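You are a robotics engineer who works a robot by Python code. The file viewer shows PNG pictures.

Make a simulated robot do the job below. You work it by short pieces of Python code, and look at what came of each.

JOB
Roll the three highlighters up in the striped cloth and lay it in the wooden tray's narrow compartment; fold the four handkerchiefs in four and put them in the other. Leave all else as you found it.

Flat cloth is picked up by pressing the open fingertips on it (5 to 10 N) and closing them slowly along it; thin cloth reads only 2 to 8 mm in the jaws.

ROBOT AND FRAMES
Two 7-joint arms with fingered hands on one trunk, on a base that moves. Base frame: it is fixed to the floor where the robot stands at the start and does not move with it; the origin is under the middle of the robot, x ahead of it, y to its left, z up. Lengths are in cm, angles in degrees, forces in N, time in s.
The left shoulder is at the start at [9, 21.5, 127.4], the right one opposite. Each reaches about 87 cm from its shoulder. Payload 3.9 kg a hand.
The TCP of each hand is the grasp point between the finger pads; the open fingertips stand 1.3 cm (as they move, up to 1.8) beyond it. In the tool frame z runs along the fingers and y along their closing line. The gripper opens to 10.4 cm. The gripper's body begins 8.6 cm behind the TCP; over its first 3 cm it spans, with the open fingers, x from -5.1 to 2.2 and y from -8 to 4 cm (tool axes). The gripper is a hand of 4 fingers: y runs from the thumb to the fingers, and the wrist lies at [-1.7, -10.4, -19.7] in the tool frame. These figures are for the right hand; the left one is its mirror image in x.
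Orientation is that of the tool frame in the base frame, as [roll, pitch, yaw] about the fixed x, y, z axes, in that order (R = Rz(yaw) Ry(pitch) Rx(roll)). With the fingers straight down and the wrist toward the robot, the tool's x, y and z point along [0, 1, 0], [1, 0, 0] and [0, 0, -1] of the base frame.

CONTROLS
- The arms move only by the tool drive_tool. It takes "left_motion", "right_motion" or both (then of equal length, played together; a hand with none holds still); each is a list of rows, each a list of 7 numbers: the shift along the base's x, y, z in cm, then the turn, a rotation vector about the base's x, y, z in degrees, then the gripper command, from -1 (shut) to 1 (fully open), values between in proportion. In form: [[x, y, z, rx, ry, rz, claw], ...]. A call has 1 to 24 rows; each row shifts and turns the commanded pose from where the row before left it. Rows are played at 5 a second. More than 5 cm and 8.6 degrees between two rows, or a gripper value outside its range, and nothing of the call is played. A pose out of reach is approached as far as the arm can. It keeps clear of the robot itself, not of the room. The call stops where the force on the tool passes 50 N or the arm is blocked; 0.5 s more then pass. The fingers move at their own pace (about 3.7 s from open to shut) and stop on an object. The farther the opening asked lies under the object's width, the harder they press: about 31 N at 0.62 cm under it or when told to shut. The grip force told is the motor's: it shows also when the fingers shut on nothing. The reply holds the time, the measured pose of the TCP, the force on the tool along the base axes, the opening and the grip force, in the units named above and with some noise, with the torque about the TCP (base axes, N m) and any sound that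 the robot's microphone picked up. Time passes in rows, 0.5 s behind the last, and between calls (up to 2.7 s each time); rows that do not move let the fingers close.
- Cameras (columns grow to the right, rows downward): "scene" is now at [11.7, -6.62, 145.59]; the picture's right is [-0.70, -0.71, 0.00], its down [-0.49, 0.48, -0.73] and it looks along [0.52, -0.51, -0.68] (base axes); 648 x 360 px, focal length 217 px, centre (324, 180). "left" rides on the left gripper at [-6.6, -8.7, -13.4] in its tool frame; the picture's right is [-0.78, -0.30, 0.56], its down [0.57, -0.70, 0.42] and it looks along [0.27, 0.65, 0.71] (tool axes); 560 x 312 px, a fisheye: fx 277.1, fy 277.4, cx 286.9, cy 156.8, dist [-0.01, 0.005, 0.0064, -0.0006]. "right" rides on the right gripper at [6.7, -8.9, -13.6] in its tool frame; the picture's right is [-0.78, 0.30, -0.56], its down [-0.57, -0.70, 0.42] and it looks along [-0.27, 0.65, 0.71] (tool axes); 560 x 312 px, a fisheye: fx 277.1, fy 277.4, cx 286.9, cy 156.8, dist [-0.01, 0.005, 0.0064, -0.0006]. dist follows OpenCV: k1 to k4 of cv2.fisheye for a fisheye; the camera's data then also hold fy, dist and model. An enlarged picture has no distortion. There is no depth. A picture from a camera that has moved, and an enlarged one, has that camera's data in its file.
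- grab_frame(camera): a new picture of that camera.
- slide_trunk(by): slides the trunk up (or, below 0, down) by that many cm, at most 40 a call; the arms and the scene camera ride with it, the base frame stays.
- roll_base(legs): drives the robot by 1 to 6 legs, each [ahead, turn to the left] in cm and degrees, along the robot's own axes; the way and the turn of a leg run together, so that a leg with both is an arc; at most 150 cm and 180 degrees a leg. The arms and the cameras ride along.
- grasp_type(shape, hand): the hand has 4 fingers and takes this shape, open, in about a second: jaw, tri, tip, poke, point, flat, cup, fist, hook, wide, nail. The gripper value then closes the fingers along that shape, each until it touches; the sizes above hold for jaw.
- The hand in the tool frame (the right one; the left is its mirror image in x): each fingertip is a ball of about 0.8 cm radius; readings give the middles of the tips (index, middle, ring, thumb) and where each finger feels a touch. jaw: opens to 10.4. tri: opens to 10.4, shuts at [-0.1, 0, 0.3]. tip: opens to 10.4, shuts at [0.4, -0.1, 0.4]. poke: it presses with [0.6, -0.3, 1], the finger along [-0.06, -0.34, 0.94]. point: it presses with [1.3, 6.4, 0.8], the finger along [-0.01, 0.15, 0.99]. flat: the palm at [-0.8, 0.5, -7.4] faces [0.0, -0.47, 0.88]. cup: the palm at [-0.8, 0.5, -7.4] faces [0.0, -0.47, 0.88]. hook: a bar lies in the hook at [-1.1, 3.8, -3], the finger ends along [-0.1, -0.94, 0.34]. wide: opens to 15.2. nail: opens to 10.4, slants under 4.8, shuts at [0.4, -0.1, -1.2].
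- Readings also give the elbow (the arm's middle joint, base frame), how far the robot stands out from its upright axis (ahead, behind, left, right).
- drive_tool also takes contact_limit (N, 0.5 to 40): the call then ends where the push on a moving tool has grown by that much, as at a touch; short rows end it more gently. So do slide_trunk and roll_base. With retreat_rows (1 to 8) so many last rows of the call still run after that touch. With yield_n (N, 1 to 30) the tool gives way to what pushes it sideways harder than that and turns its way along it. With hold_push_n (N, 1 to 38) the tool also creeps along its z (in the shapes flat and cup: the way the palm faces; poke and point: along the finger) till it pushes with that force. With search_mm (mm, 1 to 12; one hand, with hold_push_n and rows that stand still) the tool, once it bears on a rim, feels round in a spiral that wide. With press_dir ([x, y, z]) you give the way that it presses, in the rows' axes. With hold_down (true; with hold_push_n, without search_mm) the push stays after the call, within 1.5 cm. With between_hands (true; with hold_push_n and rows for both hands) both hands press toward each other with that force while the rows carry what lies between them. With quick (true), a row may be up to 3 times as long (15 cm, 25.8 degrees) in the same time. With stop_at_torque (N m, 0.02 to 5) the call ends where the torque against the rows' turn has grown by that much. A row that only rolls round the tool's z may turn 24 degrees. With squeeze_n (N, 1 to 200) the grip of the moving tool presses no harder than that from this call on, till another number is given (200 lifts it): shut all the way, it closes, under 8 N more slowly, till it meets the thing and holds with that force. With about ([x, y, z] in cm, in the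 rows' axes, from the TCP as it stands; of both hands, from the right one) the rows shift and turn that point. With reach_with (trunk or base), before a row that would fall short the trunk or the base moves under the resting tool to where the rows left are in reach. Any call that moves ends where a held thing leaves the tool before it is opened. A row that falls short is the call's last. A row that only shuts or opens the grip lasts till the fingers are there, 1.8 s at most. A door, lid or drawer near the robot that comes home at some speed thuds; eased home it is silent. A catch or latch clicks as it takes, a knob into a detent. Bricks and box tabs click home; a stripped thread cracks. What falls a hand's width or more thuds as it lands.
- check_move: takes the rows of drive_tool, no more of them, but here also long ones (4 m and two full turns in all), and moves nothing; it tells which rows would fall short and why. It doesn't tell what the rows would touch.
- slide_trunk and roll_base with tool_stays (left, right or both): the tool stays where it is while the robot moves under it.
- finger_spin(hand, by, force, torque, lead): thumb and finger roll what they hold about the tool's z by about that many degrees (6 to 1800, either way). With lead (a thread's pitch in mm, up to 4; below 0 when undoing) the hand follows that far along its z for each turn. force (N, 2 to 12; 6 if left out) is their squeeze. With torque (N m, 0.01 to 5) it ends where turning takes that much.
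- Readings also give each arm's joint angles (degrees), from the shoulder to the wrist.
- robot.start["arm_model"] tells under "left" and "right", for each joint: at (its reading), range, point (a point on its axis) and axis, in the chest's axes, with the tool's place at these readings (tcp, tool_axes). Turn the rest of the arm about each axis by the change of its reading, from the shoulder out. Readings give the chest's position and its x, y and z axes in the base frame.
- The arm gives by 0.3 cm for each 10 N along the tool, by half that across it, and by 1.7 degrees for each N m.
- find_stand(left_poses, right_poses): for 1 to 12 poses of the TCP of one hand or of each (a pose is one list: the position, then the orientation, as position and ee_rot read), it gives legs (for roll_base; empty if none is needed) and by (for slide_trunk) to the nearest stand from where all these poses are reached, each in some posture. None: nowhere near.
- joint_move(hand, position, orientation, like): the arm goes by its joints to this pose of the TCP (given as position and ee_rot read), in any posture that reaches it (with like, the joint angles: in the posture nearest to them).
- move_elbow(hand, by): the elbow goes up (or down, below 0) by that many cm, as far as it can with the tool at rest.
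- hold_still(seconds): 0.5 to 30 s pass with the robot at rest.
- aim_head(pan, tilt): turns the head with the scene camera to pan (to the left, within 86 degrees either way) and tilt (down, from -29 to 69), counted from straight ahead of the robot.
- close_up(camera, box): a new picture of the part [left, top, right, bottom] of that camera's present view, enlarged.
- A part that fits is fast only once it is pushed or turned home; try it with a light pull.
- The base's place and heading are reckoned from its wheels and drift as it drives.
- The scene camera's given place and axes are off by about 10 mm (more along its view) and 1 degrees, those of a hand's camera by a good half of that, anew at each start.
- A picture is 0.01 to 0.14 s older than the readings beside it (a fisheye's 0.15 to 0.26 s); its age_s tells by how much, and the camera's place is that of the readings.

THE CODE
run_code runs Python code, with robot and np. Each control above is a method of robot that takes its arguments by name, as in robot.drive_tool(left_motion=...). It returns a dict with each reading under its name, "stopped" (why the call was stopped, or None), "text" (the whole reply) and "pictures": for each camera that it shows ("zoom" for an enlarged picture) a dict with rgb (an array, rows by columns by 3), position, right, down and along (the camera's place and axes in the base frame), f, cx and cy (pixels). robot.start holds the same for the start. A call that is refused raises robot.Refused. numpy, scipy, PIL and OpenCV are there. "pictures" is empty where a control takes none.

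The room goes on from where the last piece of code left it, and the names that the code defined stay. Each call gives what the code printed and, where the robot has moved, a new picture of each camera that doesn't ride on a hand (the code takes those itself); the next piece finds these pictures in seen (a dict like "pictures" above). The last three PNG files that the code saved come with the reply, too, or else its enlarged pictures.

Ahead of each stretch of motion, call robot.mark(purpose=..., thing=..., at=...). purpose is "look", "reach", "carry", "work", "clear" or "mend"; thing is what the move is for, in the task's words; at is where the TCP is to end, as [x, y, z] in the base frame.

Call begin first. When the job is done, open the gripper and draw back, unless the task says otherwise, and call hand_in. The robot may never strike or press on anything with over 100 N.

Request:
begin()

```text
The code runs in /workdir/runs/start0.
clock: 0.0
left_position: [62.09, -4.86, 130.07]
left_ee_rot: [179.4, 0.0, 90.0]
left_wrist_force: [0.0, 0.0, 0.0]
left_moment: [0.0, 0.0, 0.0]
left_finger_gap: 10.36
left_grip_force: 0.1
left_shape: jaw
left_fingertips: [[-1.15, 5.9, 0.29], [1.02, 6.06, 0.38], [3.54, 5.96, -0.02], [0.03, -5.98, 0.09]]
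left_joint angles: [107.8, 36.1, -63.3, 64.4, -106.0, 89.3, -129.8]
left_elbow: [35.4, 25.08, 138.91]
right_position: [40.29, -45.15, 120.61]
right_ee_rot: [179.9, 0.5, 90.2]
right_wrist_force: [0.0, 0.0, 0.0]
right_moment: [0.0, 0.0, 0.0]
right_finger_gap: 10.36
right_grip_force: 0.1
right_shape: jaw
right_fingertips: [[1.22, 5.92, 0.27], [-1.01, 6.02, 0.41], [-3.45, 5.9, -0.01], [-0.04, -6.06, 0.13]]
right_joint angles: [-15.2, 68.3, 52.1, 131.2, 81.5, -96.4, 20.0]
right_elbow: [4.01, -50.01, 116.48]
trunk travel left (down, up): [-70.1, 23.9]
robot x, y, heading: [-0.13, 0.1, -0.2]
stands out: [70.0, 24.0, 32.0, 57.0]
chest position: [0.0, -0.02, 124.82]
chest axes: [[1.0, 0.0, -0.0001], [0.0, 1.0, 0.0001], [0.0001, -0.0001, 1.0]]
head pan, tilt: [-44.7, 43.0]
at 0 s; pictures: scene
```

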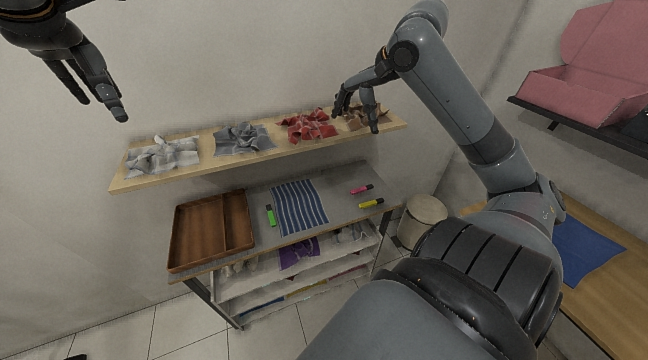

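```python
import numpy as np, cv2, json
from PIL import Image
print(robot.start.keys())
for k,v in robot.start.items():
    if k not in ('pictures','text'): print(k, v)
p=robot.start['pictures']['scene']
print({k:v for k,v in p.items() if k!='rgb'})
def save(p,name): Image.fromarray(p['rgb']).save(name)
z1=robot.close_up(camera='scene',box=[150,150,420,300])['pictures']['zoom']; save(z1,'z1.png')
z2=robot.close_up(camera='scene',box=[100,80,420,210])['pictures']['zoom']; save(z2,'z2.png')
print(z1['rgb'].shape,{k:v for k,v in z1.items() if k!='rgb'})
```

```text
dict_keys(['stopped', 'text', 'clock', 'left_position', 'left_ee_rot', 'left_wrist_force', 'left_moment', 'left_finger_gap', 'left_grip_force', 'left_shape', 'left_fingertips', 'left_joint angles', 'left_elbow', 'right_position', 'right_ee_rot', 'right_wrist_force', 'right_moment', 'right_finger_gap', 'right_grip_force', 'right_shape', 'right_fingertips', 'right_joint angles', 'right_elbow', 'trunk travel left (down, up)', 'robot x, y, heading', 'stands out', 'chest position', 'chest axes', 'head pan, tilt', 'pictures', 'arm_model'])
stopped None
clock 0.0
left_position [62.09, -4.86, 130.07]
left_ee_rot [179.4, 0.0, 90.0]
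left_wrist_force [0.0, 0.0, 0.0]
left_moment [0.0, 0.0, 0.0]
left_finger_gap 10.36
left_grip_force 0.1
left_shape jaw
left_fingertips [[-1.15, 5.9, 0.29], [1.02, 6.06, 0.38], [3.54, 5.96, -0.02], [0.03, -5.98, 0.09]]
left_joint angles [107.8, 36.1, -63.3, 64.4, -106.0, 89.3, -129.8]
left_elbow [35.4, 25.08, 138.91]
right_position [40.29, -45.15, 120.61]
right_ee_rot [179.9, 0.5, 90.2]
right_wrist_force [0.0, 0.0, 0.0]
right_moment [0.0, 0.0, 0.0]
right_finger_gap 10.36
right_grip_force 0.1
right_shape jaw
right_fingertips [[1.22, 5.92, 0.27], [-1.01, 6.02, 0.41], [-3.45, 5.9, -0.01], [-0.04, -6.06, 0.13]]
right_joint angles [-15.2, 68.3, 52.1, 131.2, 81.5, -96.4, 20.0]
right_elbow [4.01, -50.01, 116.48]
trunk travel left (down, up) [-70.1, 23.9]
robot x, y, heading [-0.13, 0.1, -0.2]
stands out [70.0, 24.0, 32.0, 57.0]
chest position [0.0, -0.02, 124.82]
chest axes [[1.0, 0.0, -0.0001], [0.0, 1.0, 0.0001], [0.0001, -0.0001, 1.0]]
head pan, tilt [-44.7, 43.0]
arm_model {'left': {'at': [107.83, 36.08, -63.34, 64.37, -106.02, 89.3, -129.77], 'range': [[-66.0, 170.0], [-23.0, 147.0], [-147.0, 147.0], [2.0, 144.0], [-164.0, 164.0], [-115.0, 115.0], [-172.0, 172.0]], 'point': [[6.98, 15.37, 0.01], [8.94, 21.53, 2.57], [16.75, 23.47, 5.8], [35.39, 25.14, 14.06], [43.24, 18.59, 18.9], [51.41, -3.16, 24.82], [54.76, -3.16, 20.46]], 'axis': [[0.0, -0.9554, -0.2954], [-0.3063, -0.2812, 0.9095], [-0.9006, -0.2238, -0.3725], [0.412, -0.1674, -0.8957], [-0.5141, 0.7688, -0.3802], [0.6093, 0.6394, 0.469], [-0.6099, -0.0001, 0.7925]], 'slides': [False, False, False, False, False, False, False], 'tcp': [62.05, -4.84, 5.27], 'tool_axes': [[0.0004, 1.0, 0.0004], [1.0, -0.0004, 0.0101], [0.0101, 0.0004, -1.0]]}, 'right': {'at': [-15.17, 68.3, 52.05, 131.19, 81.54, -96.45, 19.97], 'range': [[-66.0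, 170.0], [-23.0, 147.0], [-147.0, 147.0], [2.0, 144.0], [-164.0, 164.0], [-115.0, 115.0], [-172.0, 172.0]], 'point': [[6.98, -15.34, 0.01], [6.45, -22.27, 0.08], [5.02, -30.27, -2.95], [3.94, -49.98, -8.34], [12.42, -48.93, -0.93], [29.78, -46.64, 15.46], [33.1, -46.67, 11.07]], 'axis': [[0.0, -0.9553, 0.2957], [-0.9652, 0.0774, 0.2498], [-0.1642, -0.9227, -0.3487], [-0.636, -0.1712, 0.7525], [0.6756, 0.3478, 0.6501], [0.2754, -0.937, 0.2151], [0.6037, -0.0056, -0.7972]], 'slides': [False, False, False, False, False, False, False], 'tcp': [40.26, -45.11, -4.19], 'tool_axes': [[-0.0033, 0.9999, -0.0095], [1.0, 0.0033, 0.0024], [0.0024, -0.0095, -1.0]]}}
{'position': array([ 11.7 ,  -6.62, 145.59]), 'right': array([-0.7033, -0.7109,  0.    ]), 'down': array([-0.4852,  0.4801, -0.7308]), 'along': array([ 0.5195, -0.514 , -0.6826]), 'f': 217.3, 'cx': 324.0, 'cy': 180.0, 'age_s': 0.118}
(360, 648, 3) {'position': array([ 11.7 ,  -6.62, 145.59]), 'right': array([-0.7033, -0.7109,  0.    ]), 'down': array([-0.4852,  0.4801, -0.7308]), 'along': array([ 0.5195, -0.514 , -0.6826]), 'f': 521.4, 'cx': 417.6, 'cy': 72.0, 'age_s': 0.118}
at 0 s; pictures: z1.png, z2.png
```

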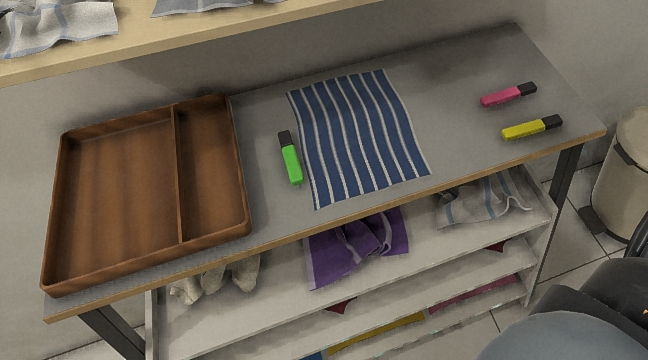

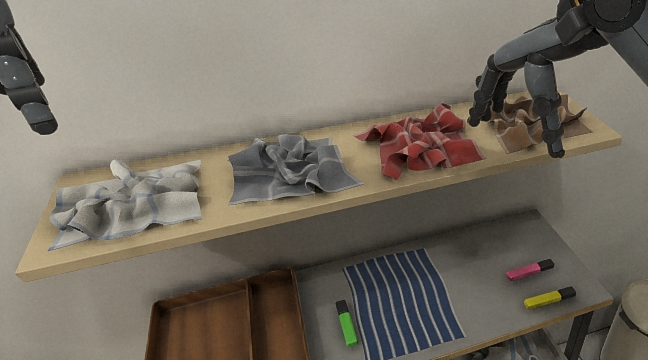

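```python
L=robot.grab_frame(camera='left')['pictures']['left']; R=robot.grab_frame(camera='right')['pictures']['right']
S0=robot.grab_frame(camera='scene')['pictures']['scene']
def up(p,name,s=2):
    Image.fromarray(p['rgb']).resize((p['rgb'].shape[1]*s,p['rgb'].shape[0]*s),Image.LANCZOS).save(name)
up(L,'l.png');up(R,'r.png');up(S0,'s.png')
L0,R0=L,R
for p in (L,R): print({k:v for k,v in p.items() if k!='rgb'})
```

```text
{'position': array([ 53.3 , -11.54, 143.36]), 'right': array([-0.2903, -0.7754, -0.5609]), 'down': array([-0.6968,  0.5731, -0.4315]), 'along': array([ 0.6559,  0.2656, -0.7066]), 'f': 277.1, 'cx': 286.9, 'cy': 156.8, 'fy': 277.4, 'dist': array([-0.01  ,  0.005 ,  0.0064, -0.0006]), 'model': 'fisheye', 'age_s': 0.19}
{'position': array([ 31.44, -38.36, 134.19]), 'right': array([ 0.2978, -0.7696,  0.5649]), 'down': array([-0.6981, -0.5791, -0.4211]), 'along': array([ 0.6512, -0.269 , -0.7097]), 'f': 277.1, 'cx': 286.9, 'cy': 156.8, 'fy': 277.4, 'dist': array([-0.01  ,  0.005 ,  0.0064, -0.0006]), 'model': 'fisheye', 'age_s': 0.198}
at 0 s; pictures: l.png, r.png, s.png
```

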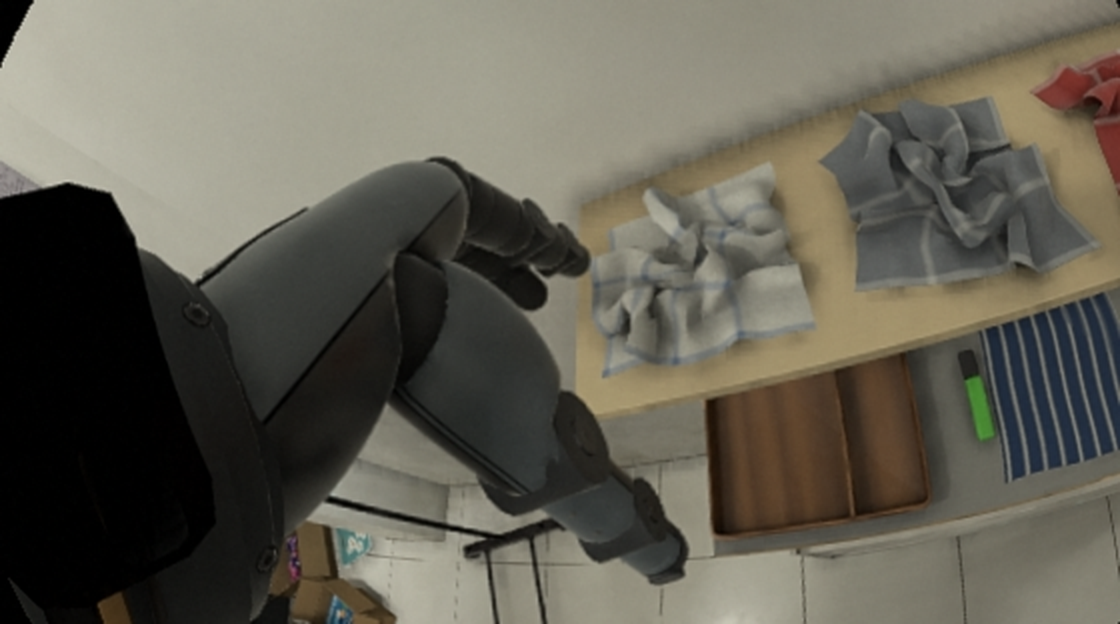

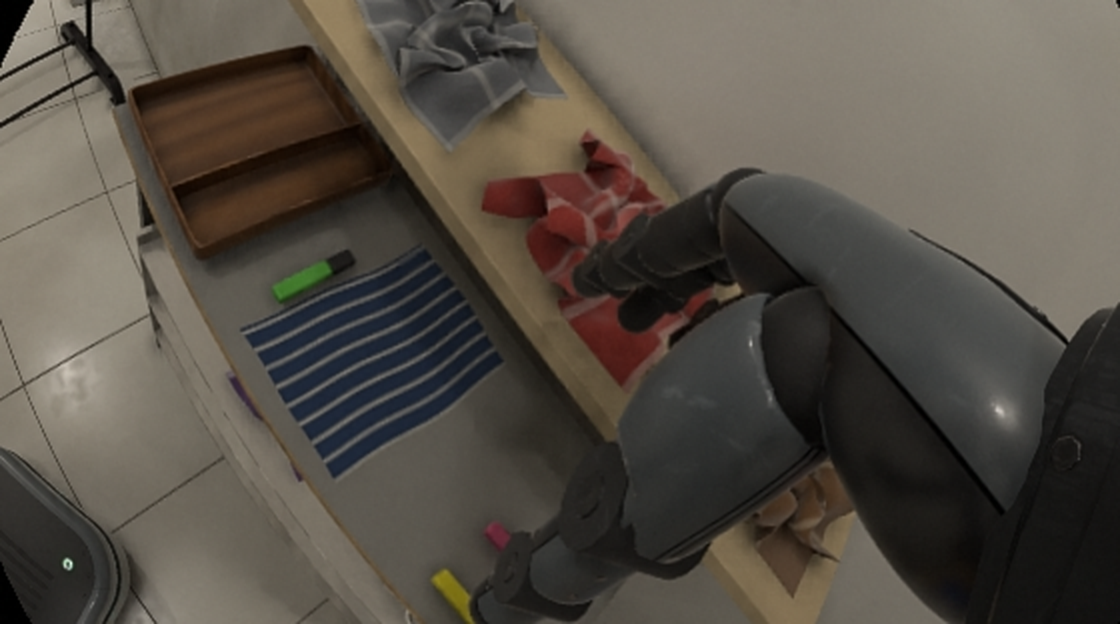

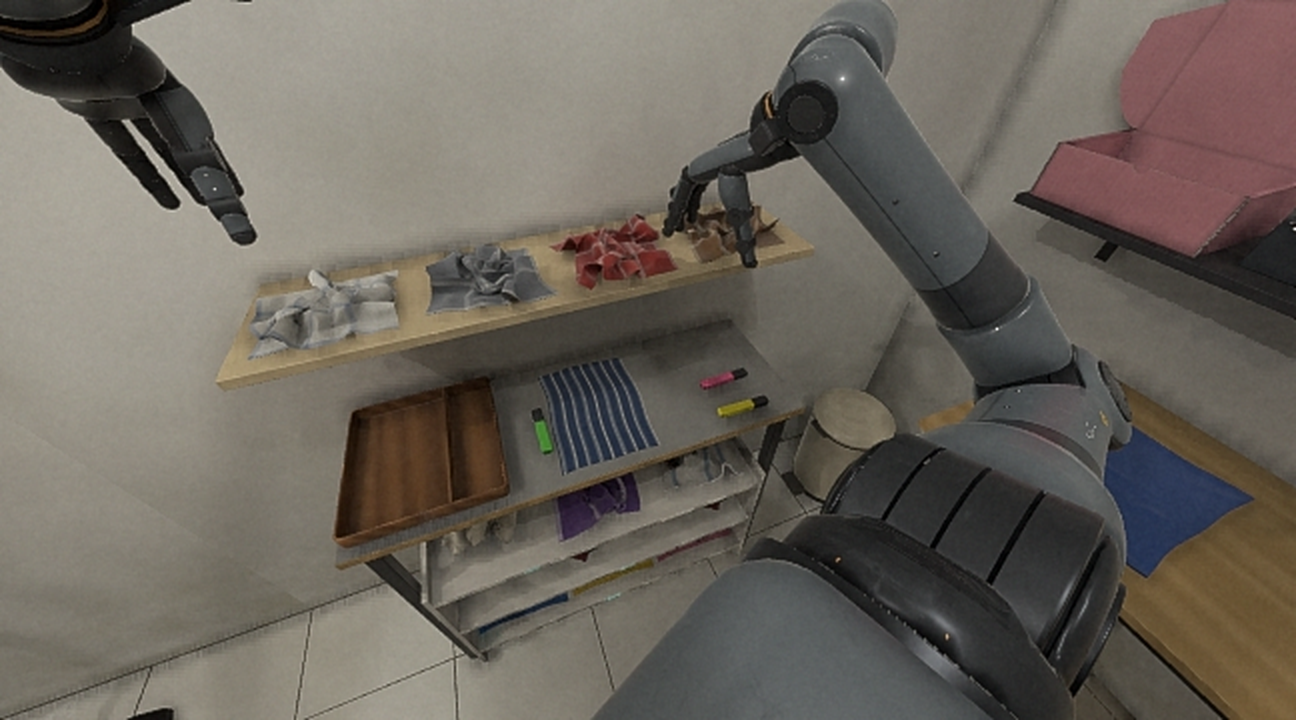

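```python
from scipy.spatial.transform import Rotation as Rot
np.set_printoptions(precision=2,suppress=True,linewidth=160)
def ray(p,u,v):
    fy=p.get('fy',p['f'])
    x=(u-p['cx'])/p['f']; y=(v-p['cy'])/fy
    if p.get('model')=='fisheye':
        td=np.hypot(x,y); k=p['dist']; t=td
        for _ in range(10):
            t=td/(1+k[0]*t**2+k[1]*t**4+k[2]*t**6+k[3]*t**8)
        if td>1e-9:
            d=np.array([np.sin(t)*x/td,np.sin(t)*y/td,np.cos(t)])
        else: d=np.array([0,0,1.])
    else: d=np.array([x,y,1.]); d/=np.linalg.norm(d)
    return np.array(p['position'],float), d[0]*np.array(p['right'])+d[1]*np.array(p['down'])+d[2]*np.array(p['along'])
def proj(p,X):
    X=np.asarray(X,float); d=X-p['position']
    x,y,z=d@np.array(p['right']),d@np.array(p['down']),d@np.array(p['along'])
    fy=p.get('fy',p['f'])
    if p.get('model')=='fisheye':
        r=np.hypot(x,y); t=np.arctan2(r,z); k=p['dist']
        td=t*(1+k[0]*t**2+k[1]*t**4+k[2]*t**6+k[3]*t**8)
        s=td/np.maximum(r,1e-9)
        return np.stack([p['cx']+p['f']*x*s,p['cy']+fy*y*s],-1)
    return np.stack([p['cx']+p['f']*x/z,p['cy']+fy*y/z],-1)
def onz(p,u,v,z):
    o,d=ray(p,u,v); return o+d*(z-o[2])/d[2]
def tri(*obs):
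    A=np.zeros((3,3));b=np.zeros(3);rs=[]
    for p,u,v in obs:
        o,d=ray(p,u,v); M=np.eye(3)-np.outer(d,d); A+=M;b+=M@o; rs.append((o,M))
    X=np.linalg.solve(A,b)
    return X,[round(float(np.linalg.norm(M@(X-o))),2) for o,M in rs]
h=lambda p,u,v:(p,u/2,v/2)
print('cloth FL',tri(h(S0,564,474),h(L0,1009,480),h(R0,241,328)))
print('cloth FR',tri(h(S0,659,445),h(R0,335,478)))
print('cloth BL',tri(h(S0,540,376),h(L0,981,331),h(R0,422,246)))
print('cloth BR',tri(h(S0,620,358),h(R0,504,362)))
print('green front',tri(h(S0,546,452),h(L0,987,438),h(R0,276,293)))
print('green back',tri(h(S0,537,409),h(L0,966,352),h(R0,352,257)))
print('table FL',tri(h(S0,336,566),h(L0,715,555),h(R0,113,107)))
print('gray FR corner',tri(h(S0,554,293),h(L0,1100,245),h(R0,449,149)))
print('shelf FL',tri(h(S0,217,381),h(L0,572,416)))
print('shelf BL',tri(h(S0,258,282),h(L0,581,204)))
print('white FR',tri(h(S0,398,326),h(L0,815,327)))
print('white FL',tri(h(S0,249,358),h(L0,603,376)))
print('red FR',tri(h(S0,677,268),h(R0,623,385)))
print('tray div front',tri(h(S0,452,502),h(L0,853,516),h(R0,172,188)))
```

```text
cloth FL (array([ 55.43, -26.29,  73.97]), [0.98, 1.34, 1.42])
cloth FR (array([ 45.82, -43.19,  76.56]), [0.12, 0.12])
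cloth BL (array([ 73.32, -35.32,  80.33]), [0.69, 2.6, 1.94])
cloth BR (array([ 69.34, -53.94,  77.22]), [0.47, 0.47])
green front (array([ 61.4 , -26.78,  74.49]), [0.75, 1.1, 1.21])
green back (array([ 71.6 , -31.3 ,  74.92]), [1.09, 1.05, 1.15])
table FL (array([67.4 ,  9.66, 74.15]), [0.79, 1.58, 1.63])
gray FR corner (array([ 62.32, -35.34, 107.07]), [0.64, 0.54, 0.65])
shelf FL (array([ 78.13,   5.74, 105.95]), [0.54, 0.54])
shelf BL (array([ 99.28,  -3.65, 106.73]), [0.33, 0.33])
white FR (array([ 72.29, -15.1 , 106.24]), [0.5, 0.5])
white FL (array([ 79.64,   1.69, 106.28]), [0.42, 0.42])
red FR (array([ 52.39, -53.27, 108.47]), [0.18, 0.18])
tray div front (array([62.44, -8.46, 77.13]), [0.93, 1.34, 1.43])
at 0 s; pictures: none, as the robot has not moved
```

```python
def ortho(p,z,c,ang,w,hh,s=8,grid=5,name=None):
    # top-down view, up = direction ang (deg), centre c ; w,hh in cm
    a=np.radians(ang); f=np.array([np.cos(a),np.sin(a)]); l=np.array([-np.sin(a),np.cos(a)])
    W,H=int(w*s),int(hh*s)
    uu,vv=np.meshgrid(np.arange(W),np.arange(H))
    P=np.array(c)[None,None,:2]+((H/2-vv)/s)[...,None]*f+((W/2-uu)/s)[...,None]*l
    X=np.concatenate([P,np.full((H,W,1),z)],-1)
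    q=proj(p,X).astype(np.float32)
    im=cv2.remap(p['rgb'],q[...,0],q[...,1],cv2.INTER_CUBIC)
    return im
z=75
for nm,pts,z in [('table',[(336,566),(806,409),(732,319)],75),('shelf',[(217,381),(814,249),(258,282)],106.5),('trayrim',[(335,540),(507,491),(491,377),(352,410),(452,502),(446,388)],78.5),('cloth',[(564,474),(659,445),(620,358),(540,376)],75),('pens',[(546,452),(537,409),(700,384),(747,372),(717,410),(767,400)],76)]:
    print(nm,[onz(S0,u/2,v/2,z)[:2] for u,v in pts])
im=ortho(S0,75,[55,-35],-26,150,80,s=8); Image.fromarray(im).save('a.png')
im=ortho(S0,106.5,[65,-40],-26,150,60,s=8); Image.fromarray(im).save('b.png')
```

```text
table [array([66.2 ,  8.74]), array([ 31. , -72.9]), array([ 61.09, -86.76])]
shelf [array([76.69,  5.04]), array([ 41.24, -78.2 ]), array([99.44, -3.94])]
trayrim [array([67.88,  6.78]), array([ 56.39, -16.92]), array([ 82.88, -29.11]), array([94.19, -4.4 ]), array([61.08, -9.28]), array([ 86.65, -20.65])]
cloth [array([ 54.34, -26.86]), array([ 46.49, -44.08]), array([ 70.63, -55.51]), array([ 79.  , -38.42])]
pens [array([ 60.06, -27.03]), array([ 70.32, -31.94]), array([ 51.03, -61.73]), array([ 45.95, -72.24]), array([ 43.65, -58.51]), array([ 37.9 , -68.29])]
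at 0 s; pictures: a.png, b.png
```

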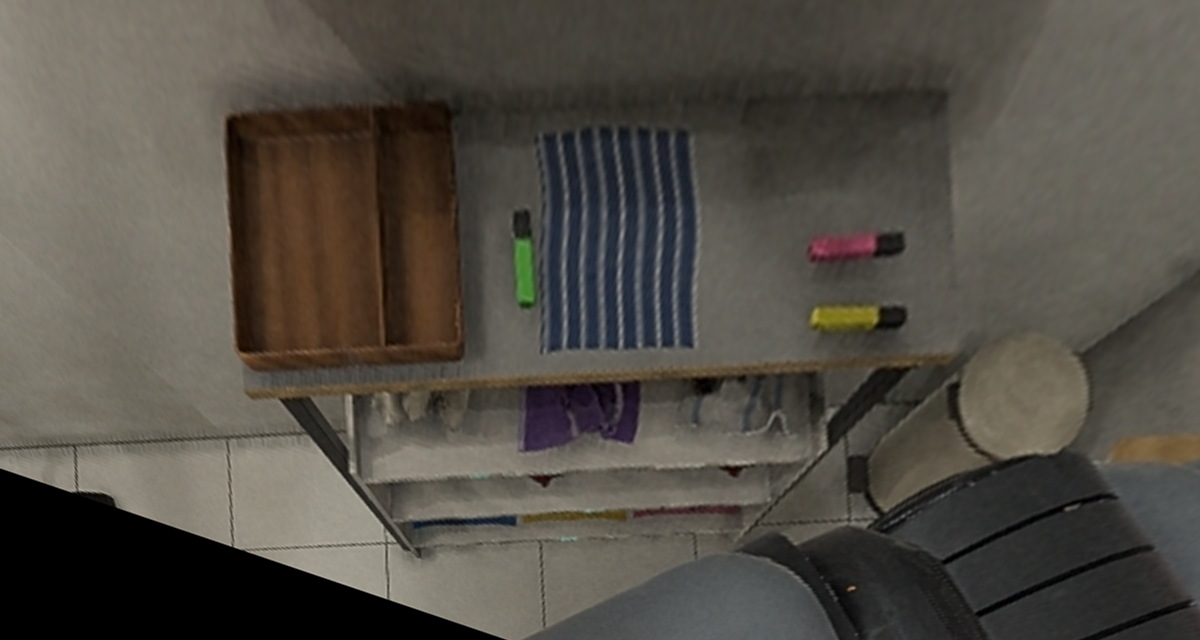

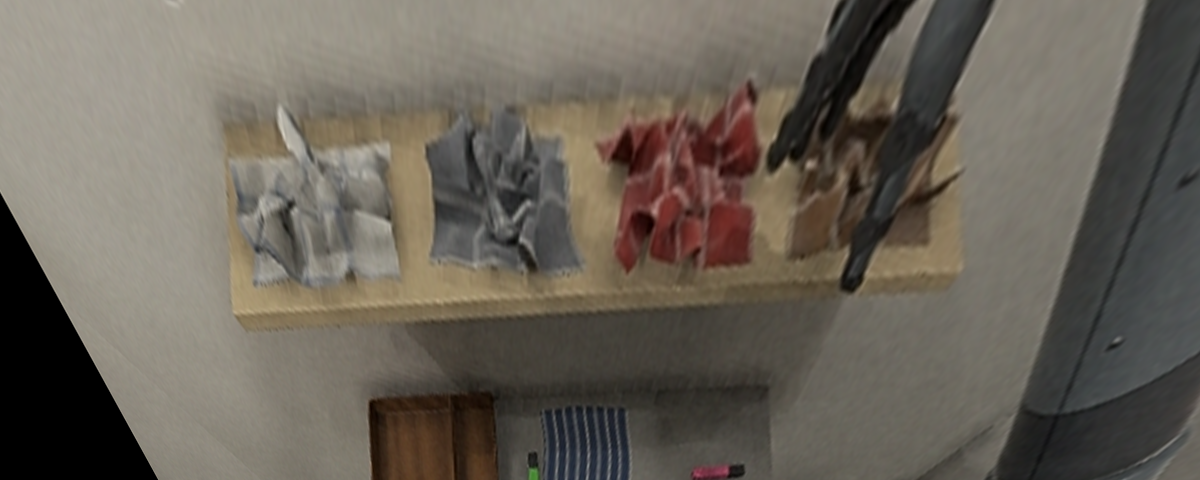

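```python
def zoom(cam,box,name=None):
    z=robot.close_up(camera=cam,box=[int(b) for b in box])['pictures']['zoom']
    if name: save(z,name)
    return z
Za=zoom('scene',[110,110,290,200]); Zb=zoom('scene',[260,85,420,165]); Zc=zoom('scene',[200,215,390,325]); Zd=zoom('scene',[250,165,400,245])
def mosaic(ims,name,cols=2):
    H=max(i.shape[0] for i in ims);W=max(i.shape[1] for i in ims)
    rows=(len(ims)+cols-1)//cols
    M=np.zeros((rows*H,cols*W,3),np.uint8)
    for k,i in enumerate(ims): M[(k//cols)*H:(k//cols)*H+i.shape[0],(k%cols)*W:(k%cols)*W+i.shape[1]]=i
    Image.fromarray(M).save(name)
mosaic([Za['rgb'],Zb['rgb'],Zc['rgb'],Zd['rgb']],'a.png')
Ze=zoom('left',[280,30,560,200]);Zf=zoom('right',[150,0,400,200]);Zg=zoom('right',[40,0,290,250]);Zh=zoom('left',[330,130,560,290])
mosaic([Ze['rgb'],Zf['rgb'],Zg['rgb'],Zh['rgb']],'b.png')
```

```text
at 0 s; pictures: a.png, b.png
```

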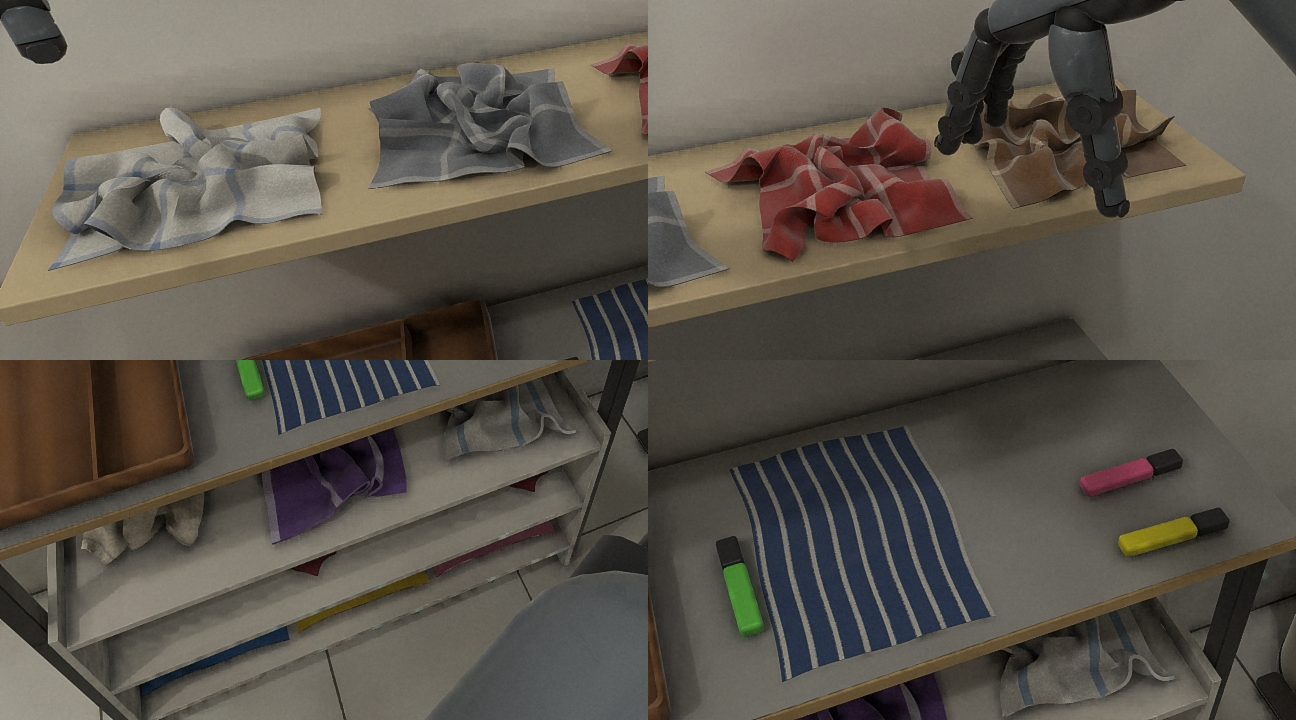

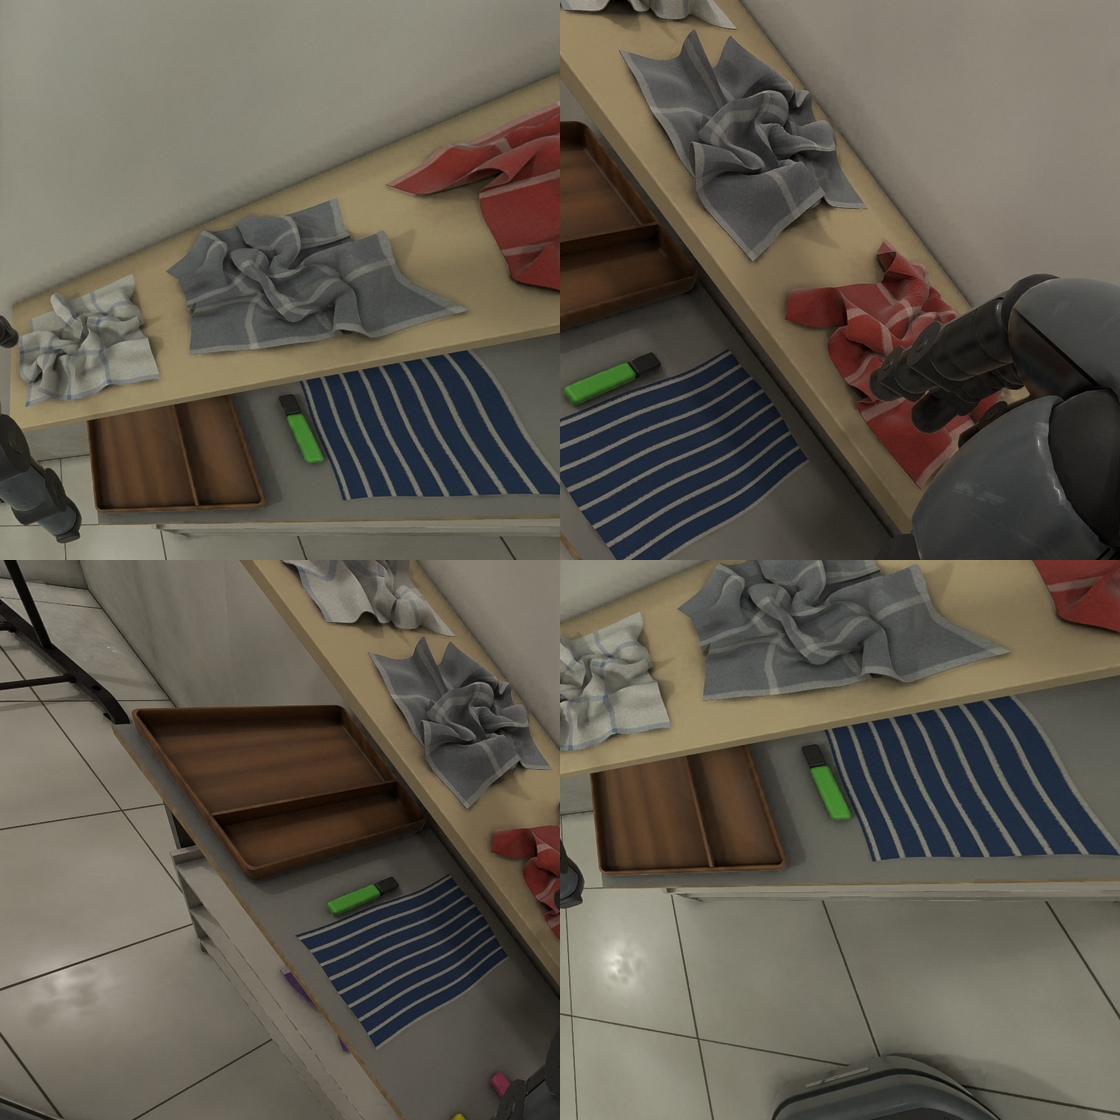

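```python
AM=robot.start['arm_model']
def fk(side,q,chest=None,axes=None):
    m=AM[side]; Rm=np.eye(3); t=np.zeros(3); pts=[];axs=[]
    for i in range(7):
        p=np.array(m['point'][i]); a=np.array(m['axis'][i]); a=a/np.linalg.norm(a)
        pts.append(Rm@p+t); axs.append(Rm@a)
        Ri=Rot.from_rotvec(a*np.radians(q[i]-m['at'][i])).as_matrix()
        t=Rm@(p-Ri@p)+t; Rm=Rm@Ri
    tcp=Rm@np.array(m['tcp'])+t; Rt=Rm@np.array(m['tool_axes']).T
    pts=np.array(pts);axs=np.array(axs)
    if chest is not None:
        C=np.array(axes).T; pts=pts@C.T+chest; tcp=C@tcp+chest; Rt=C@Rt; axs=axs@C.T
    return tcp,Rt,pts,axs
st=robot.start
im=cv2.resize(S0['rgb'],None,fx=2,fy=2,interpolation=cv2.INTER_CUBIC)
for s in ('left','right'):
    tcp,Rt,pts,axs=fk(s,st[s+'_joint angles'],np.array(st['chest position']),st['chest axes'])
    print(s,tcp,pts, np.linalg.norm(pts[3]-pts[1]),np.linalg.norm(pts[5]-pts[3]))
    Rt=Rot.from_euler('xyz',st[s+'_ee_rot'],degrees=True).as_matrix()
    tips=np.array(st[s+'_fingertips'])@Rt.T+st[s+'_position']
    for X in list(pts[1:])+list(tips)+[L0['position'],R0['position']]:
        if (X-S0['position'])@S0['along']>2:
            q=proj(S0,X)*2+0.5; cv2.circle(im,(int(q[0]),int(q[1])),4,(255,255,0),-1)
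Image.fromarray(im).save('a.png')
TH=-23.3
def Rz(d): return Rot.from_euler('z',d,degrees=True).as_matrix()
def toT(X): return np.asarray(X,float)@Rz(TH)
def toB(X): return np.asarray(X,float)@Rz(TH).T
print('room corner floor',toT(onz(S0,865/2,390/2,0)))
print('wall floor',toT(onz(S0,311/2,610/2,0)),toT(onz(S0,150/2,668/2,0)))
print('bin lid', toT(onz(S0,852/2,417/2,30)))
print('other table',[toT(onz(S0,u/2,v/2,75)) for u,v in [(920,415),(1125,620),(1240,719),(1130,385),(1295,490)]])
print('leg feet',toT(onz(S0,482/2,658/2,0)),toT(onz(S0,740/2,552/2,0)))
print('base front', toT(onz(Zh,330,497,25)), onz(Zh,330,497,25), onz(R0,125/2,570/2,25))
for zz in (110,120,130): print('black shelf',zz,toT(onz(S0,1015/2,197/2,zz)),toT(onz(S0,1295/2,312/2,zz)))
```

```text
left [ 62.04  -4.86 130.08] [[  6.98  15.35 124.83]
 [  8.94  21.51 127.39]
 [ 16.75  23.45 130.62]
 [ 35.39  25.13 138.87]
 [ 43.24  18.58 143.71]
 [ 51.41  -3.17 149.64]
 [ 54.76  -3.17 145.28]] 29.062943865182778 34.25353257112561
right [ 40.27 -45.15 120.65] [[  6.98 -15.36 124.83]
 [  6.45 -22.29 124.9 ]
 [  5.02 -30.29 121.87]
 [  3.93 -50.   116.48]
 [ 12.41 -48.95 123.89]
 [ 29.76 -46.66 140.29]
 [ 33.09 -46.7  135.9 ]] 29.06958208596083 35.28877285852829
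room corner floor [ 103.62 -143.32    0.  ]
wall floor [92.26 77.57  0.  ] [ 91.95 117.01   0.  ]
bin lid [  76.6  -101.09   30.  ]
other table [array([ 47.22, -75.93,  75.  ]), array([  7.05, -73.29,  75.  ]), array([ -5.37, -74.4 ,  75.  ]), array([  36.68, -126.62,   75.  ]), array([   9.24, -125.08,   75.  ])]
leg feet [60.59 30.5   0.  ] [ 60.06 -52.67  -0.  ]
base front [33.81 -0.01 25.  ] [ 31.05 -13.38  25.  ] [ 20.53 -22.12  25.  ]
black shelf 110 [  66.58 -101.32  110.  ] [  25.64 -100.81  110.  ]
black shelf 120 [ 51.63 -73.26 120.  ] [ 22.19 -72.89 120.  ]
black shelf 130 [ 36.67 -45.2  130.  ] [ 18.74 -44.97 130.  ]
at 0 s; pictures: a.png
```

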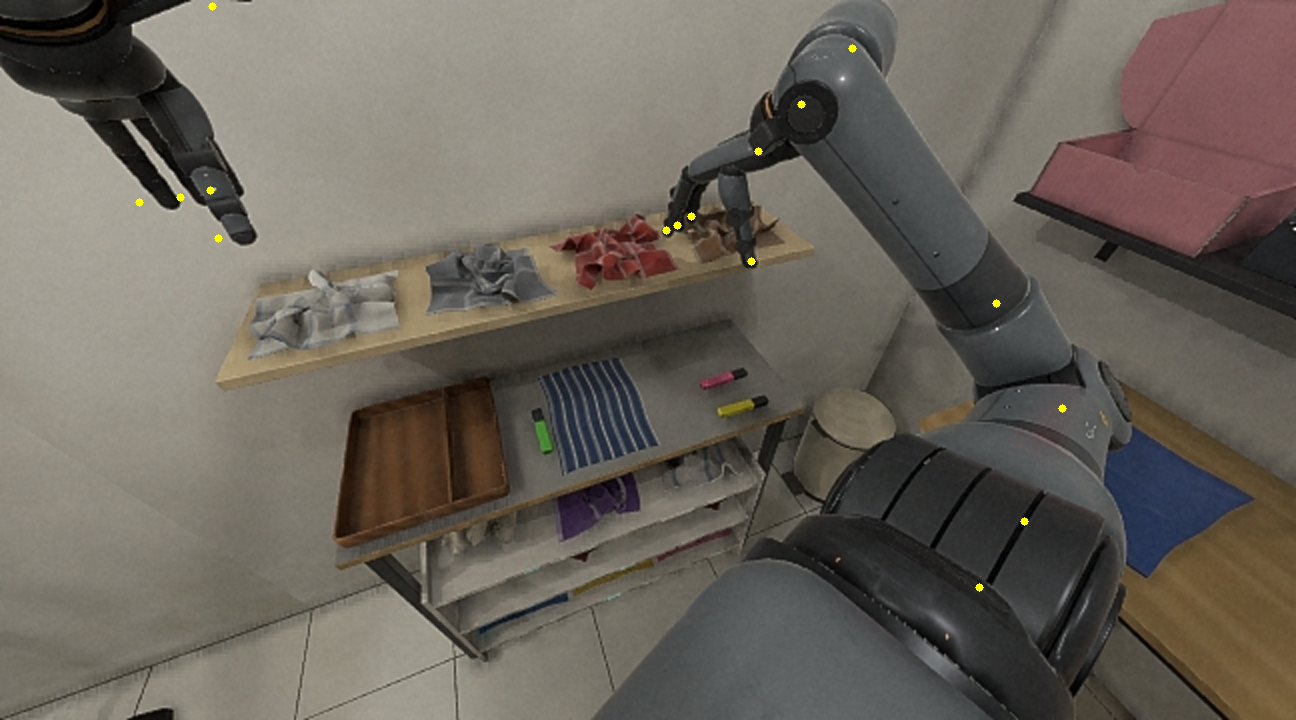

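```python
LOG=[]
def brief(r,keys=('position','ee_rot','wrist_force','finger_gap','grip_force','joint angles','elbow'),sides=('left','right')):
    global last
    last=r
    print('t',r.get('clock'),'stopped:',r.get('stopped'),'| base',r.get('robot x, y, heading'),'chest',r.get('chest position'))
    for s in sides:
        if s+'_position' in r:
            print(' ',s,'T',toT(r[s+'_position']),'F',toT(r[s+'_wrist_force']),'gap',r[s+'_finger_gap'],'grip',r[s+'_grip_force'],'rot',r[s+'_ee_rot'],'elbowT',toT(r[s+'_elbow']),'q',r[s+'_joint angles'])
robot.mark(purpose='reach',thing='highlighters',at=list(toB([55,-42,90])))
r=robot.roll_base(legs=[[0,-60.7],[16.4,0],[0,37.6]])
print(r['text'])
r=robot.aim_head(pan=0,tilt=48)
brief(r)
```

```text
clock: 6.3
left_position: [64.12, -41.65, 130.07]
left_ee_rot: [179.5, 0.0, 68.0]
left_wrist_force: [0.0, -0.1, -0.1]
left_moment: [0.01, -0.01, 0.02]
left_finger_gap: 10.36
left_grip_force: 0.1
left_shape: jaw
left_fingertips: [[-1.15, 5.9, 0.29], [1.02, 6.06, 0.38], [3.54, 5.96, -0.02], [0.03, -5.98, 0.09]]
left_joint angles: [107.9, 36.0, -63.4, 64.3, -106.0, 89.3, -129.8]
left_elbow: [50.49, -3.9, 138.9]
right_position: [28.84, -70.84, 120.62]
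right_ee_rot: [179.9, 0.5, 68.2]
right_wrist_force: [0.5, 0.2, -0.2]
right_moment: [-0.02, 0.05, -0.01]
right_finger_gap: 10.36
right_grip_force: 0.0
right_shape: jaw
right_fingertips: [[1.22, 5.92, 0.27], [-1.01, 6.02, 0.41], [-3.47, 5.93, -0.01], [-0.04, -6.06, 0.13]]
right_joint angles: [-15.1, 68.2, 52.1, 131.2, 81.5, -96.5, 20.0]
right_elbow: [-6.7, -61.81, 116.41]
trunk travel left (down, up): [-70.1, 23.9]
robot x, y, heading: [7.86, -14.23, -22.0]
stands out: [70.0, 24.0, 32.0, 57.0]
chest position: [8.37, -13.91, 124.83]
chest axes: [[0.9274, -0.374, -0.0004], [0.374, 0.9274, -0.0002], [0.0005, 0.0, 1.0]]
head pan, tilt: [-44.7, 43.0]
t 7.8 stopped: None | base [7.86, -14.23, -21.9] chest [8.32, -13.94, 124.83]
  left T [ 75.33 -12.89 130.09] F [-0.3  0.2 -0.1] gap 10.36 grip 0.2 rot [179.4, -0.1, 68.0] elbowT [ 47.91  16.39 138.9 ] q [107.9, 36.0, -63.4, 64.3, -106.0, 89.3, -129.8]
  right T [ 54.51 -53.68 120.62] F [ 0.14  0.17 -0.4 ] gap 10.36 grip 0.1 rot [179.9, 0.5, 68.3] elbowT [ 18.28 -59.41 116.5 ] q [-15.1, 68.3, 52.1, 131.2, 81.5, -96.5, 20.0]
at 8 s; pictures: scene
```

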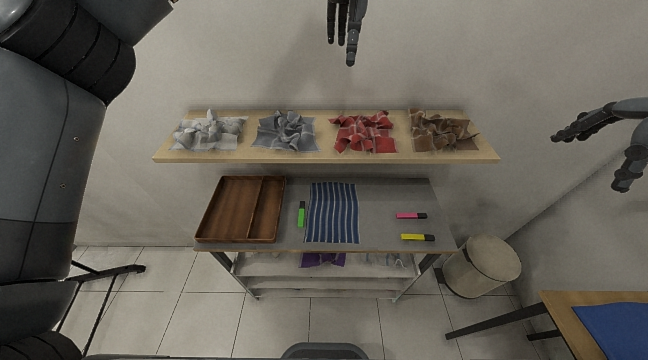

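```python
R1=r
S1=robot.grab_frame(camera='scene')['pictures']['scene']
L1=robot.grab_frame(camera='left')['pictures']['left']; Rr1=robot.grab_frame(camera='right')['pictures']['right']
up(L1,'l.png');up(Rr1,'r.png')
def stitch(cam,box,s=4):
    # sharp pinhole view of box at s times, stitched from close-ups
    base=robot.grab_frame(camera=cam)['pictures'][cam]
    H,W=base['rgb'].shape[:2]
    tw,th=W/s,H/s
    x0,y0,x1,y1=box
    out=np.zeros((int((y1-y0)*s),int((x1-x0)*s),3),np.uint8)
    P=dict(position=base['position'],right=base['right'],down=base['down'],along=base['along'],f=base['f']*s,cx=(base['cx']-x0)*s,cy=(base['cy']-y0)*s,cam=cam)
    uu,vv=np.meshgrid(np.arange(out.shape[1]),np.arange(out.shape[0]))
    D=((uu+.5-P['cx'])/P['f'])[...,None]*P['right']+((vv+.5-P['cy'])/P['f'])[...,None]*P['down']+P['along']
    xs=np.linspace(x0,max(x0,x1-tw),int(np.ceil((x1-x0)/(tw-2)))); ys=np.linspace(y0,max(y0,y1-th),int(np.ceil((y1-y0)/(th-2))))
    for y in ys:
        for x in xs:
            x=min(max(x,0),W-tw); y=min(max(y,0),H-th)
            z=robot.close_up(camera=cam,box=[int(x),int(y),int(np.ceil(x+tw)),int(np.ceil(y+th))])['pictures']['zoom']
            q=(proj(z,z['position']+D*50)-.5).astype(np.float32)
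            h_,w_=z['rgb'].shape[:2]
            m=(q[...,0]>=-.5)&(q[...,0]<=w_-.5)&(q[...,1]>=-.5)&(q[...,1]<=h_-.5)
            im=cv2.remap(z['rgb'],q[...,0],q[...,1],cv2.INTER_LINEAR,borderMode=cv2.BORDER_REPLICATE)
            out[m]=im[m]
    P['rgb']=out
    return P
A1=stitch('scene',[145,95,505,265],4); save(A1,'a.png')
print({k:v for k,v in A1.items() if k!='rgb'})
```

```text
{'position': array([ 21.21, -19.15, 144.8 ]), 'right': array([-0.37, -0.93, -0.  ]), 'down': array([-0.69,  0.28, -0.67]), 'along': array([ 0.62, -0.25, -0.74]), 'f': 869.2, 'cx': 716.0, 'cy': 340.0, 'cam': 'scene'}
at 8 s; pictures: l.png, r.png, a.png
```

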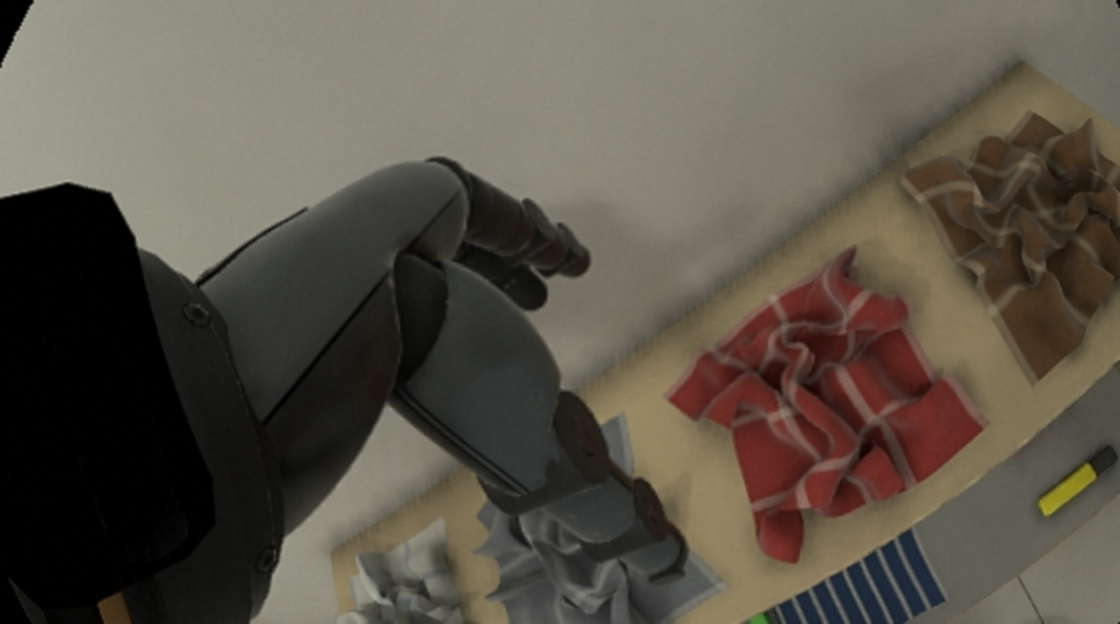

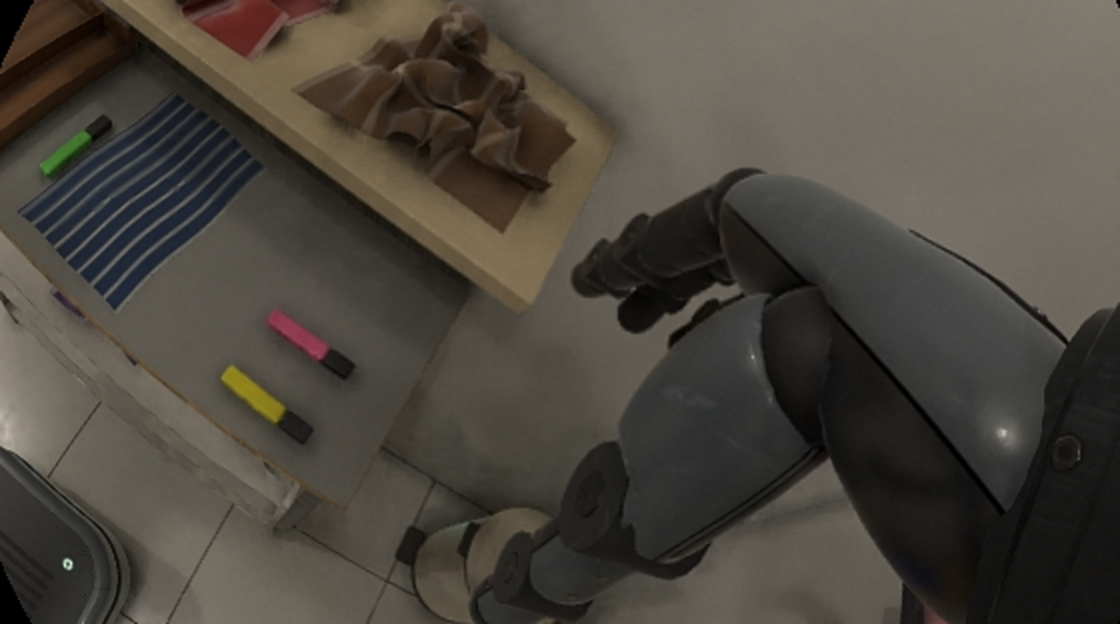

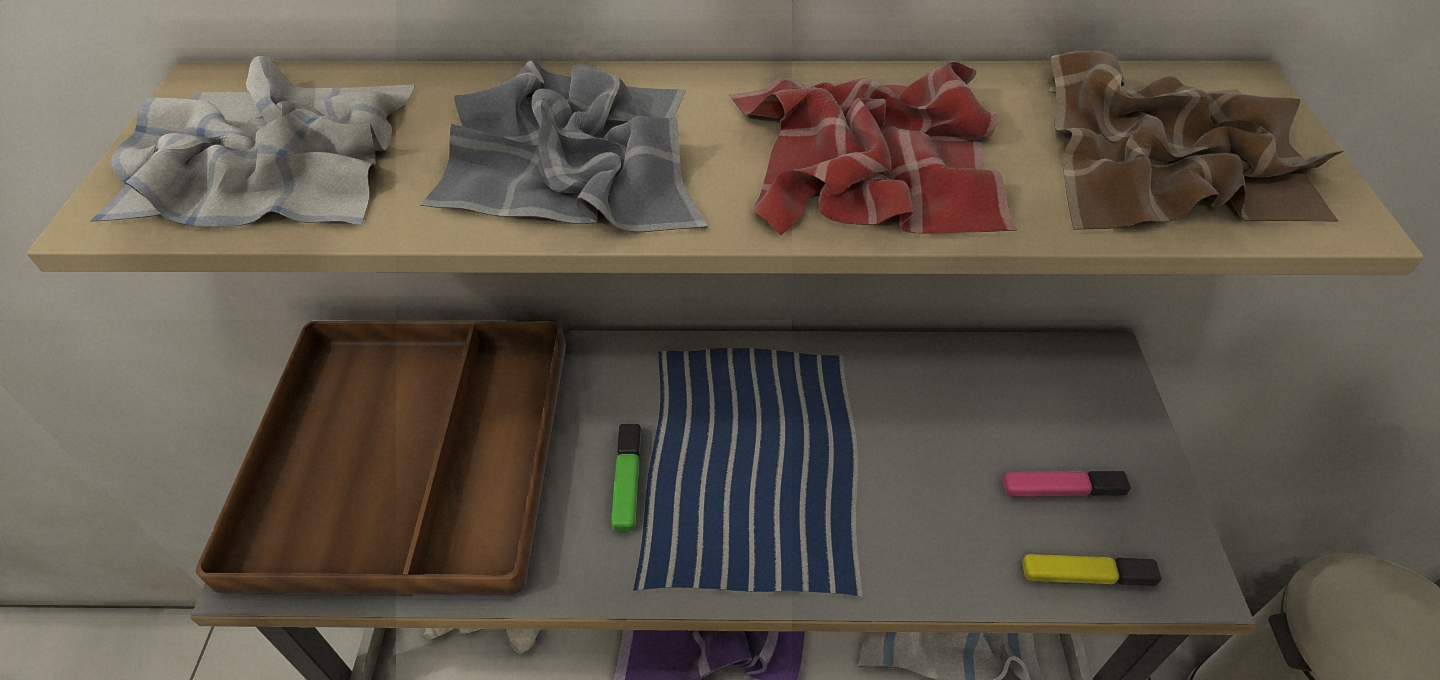

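```python
Z1=zoom('right',[0,20,200,220]); Z2=zoom('right',[90,120,230,260]); Z3=zoom('right',[100,0,330,170]); Z4=zoom('left',[320,110,500,312])
mosaic([Z1['rgb'],Z2['rgb'],Z3['rgb'],Z4['rgb']],'a.png')
Z5=zoom('left',[430,20,560,200]); Z6=zoom('left',[440,190,560,312]); Z7=zoom('right',[220,80,380,312]); Z8=zoom('left',[220,80,380,312])
mosaic([Z5['rgb'],Z6['rgb'],Z7['rgb'],Z8['rgb']],'b.png')
Z9=zoom('scene',[294,10,402,70]); Z10=zoom('scene',[540,110,648,200])
mosaic([Z9['rgb'],Z10['rgb']],'c.png')
print([z['rgb'].shape for z in (Z1,Z2,Z3,Z4,Z5,Z6,Z7,Z8,Z9,Z10)])
def tipsB(r,s):
    Rt=Rot.from_euler('xyz',r[s+'_ee_rot'],degrees=True).as_matrix()
    return np.array(r[s+'_fingertips'])@Rt.T+r[s+'_position']
print(proj(Z7,tipsB(R1,'right')),proj(Z8,tipsB(R1,'left')),proj(Z9,tipsB(R1,'left')),proj(Z10,tipsB(R1,'right')))
```

```text
[(560, 560, 3), (560, 560, 3), (560, 560, 3), (560, 560, 3), (560, 560, 3), (560, 560, 3), (560, 560, 3), (560, 560, 3), (360, 648, 3), (360, 648, 3)]
[[269.22 138.23]
 [313.85 173.67]
 [369.36 208.14]
 [174.05 514.64]] [[217.64 138.22]
 [172.4  171.49]
 [115.29 207.8 ]
 [312.96 518.14]] [[345.19 185.94]
 [284.95 187.19]
 [215.99 175.33]
 [339.33 307.69]] [[310.63 111.9 ]
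 [355.27 112.55]
 [418.93 105.76]
 [591.77 310.88]]
at 8 s; pictures: a.png, b.png, c.png
```

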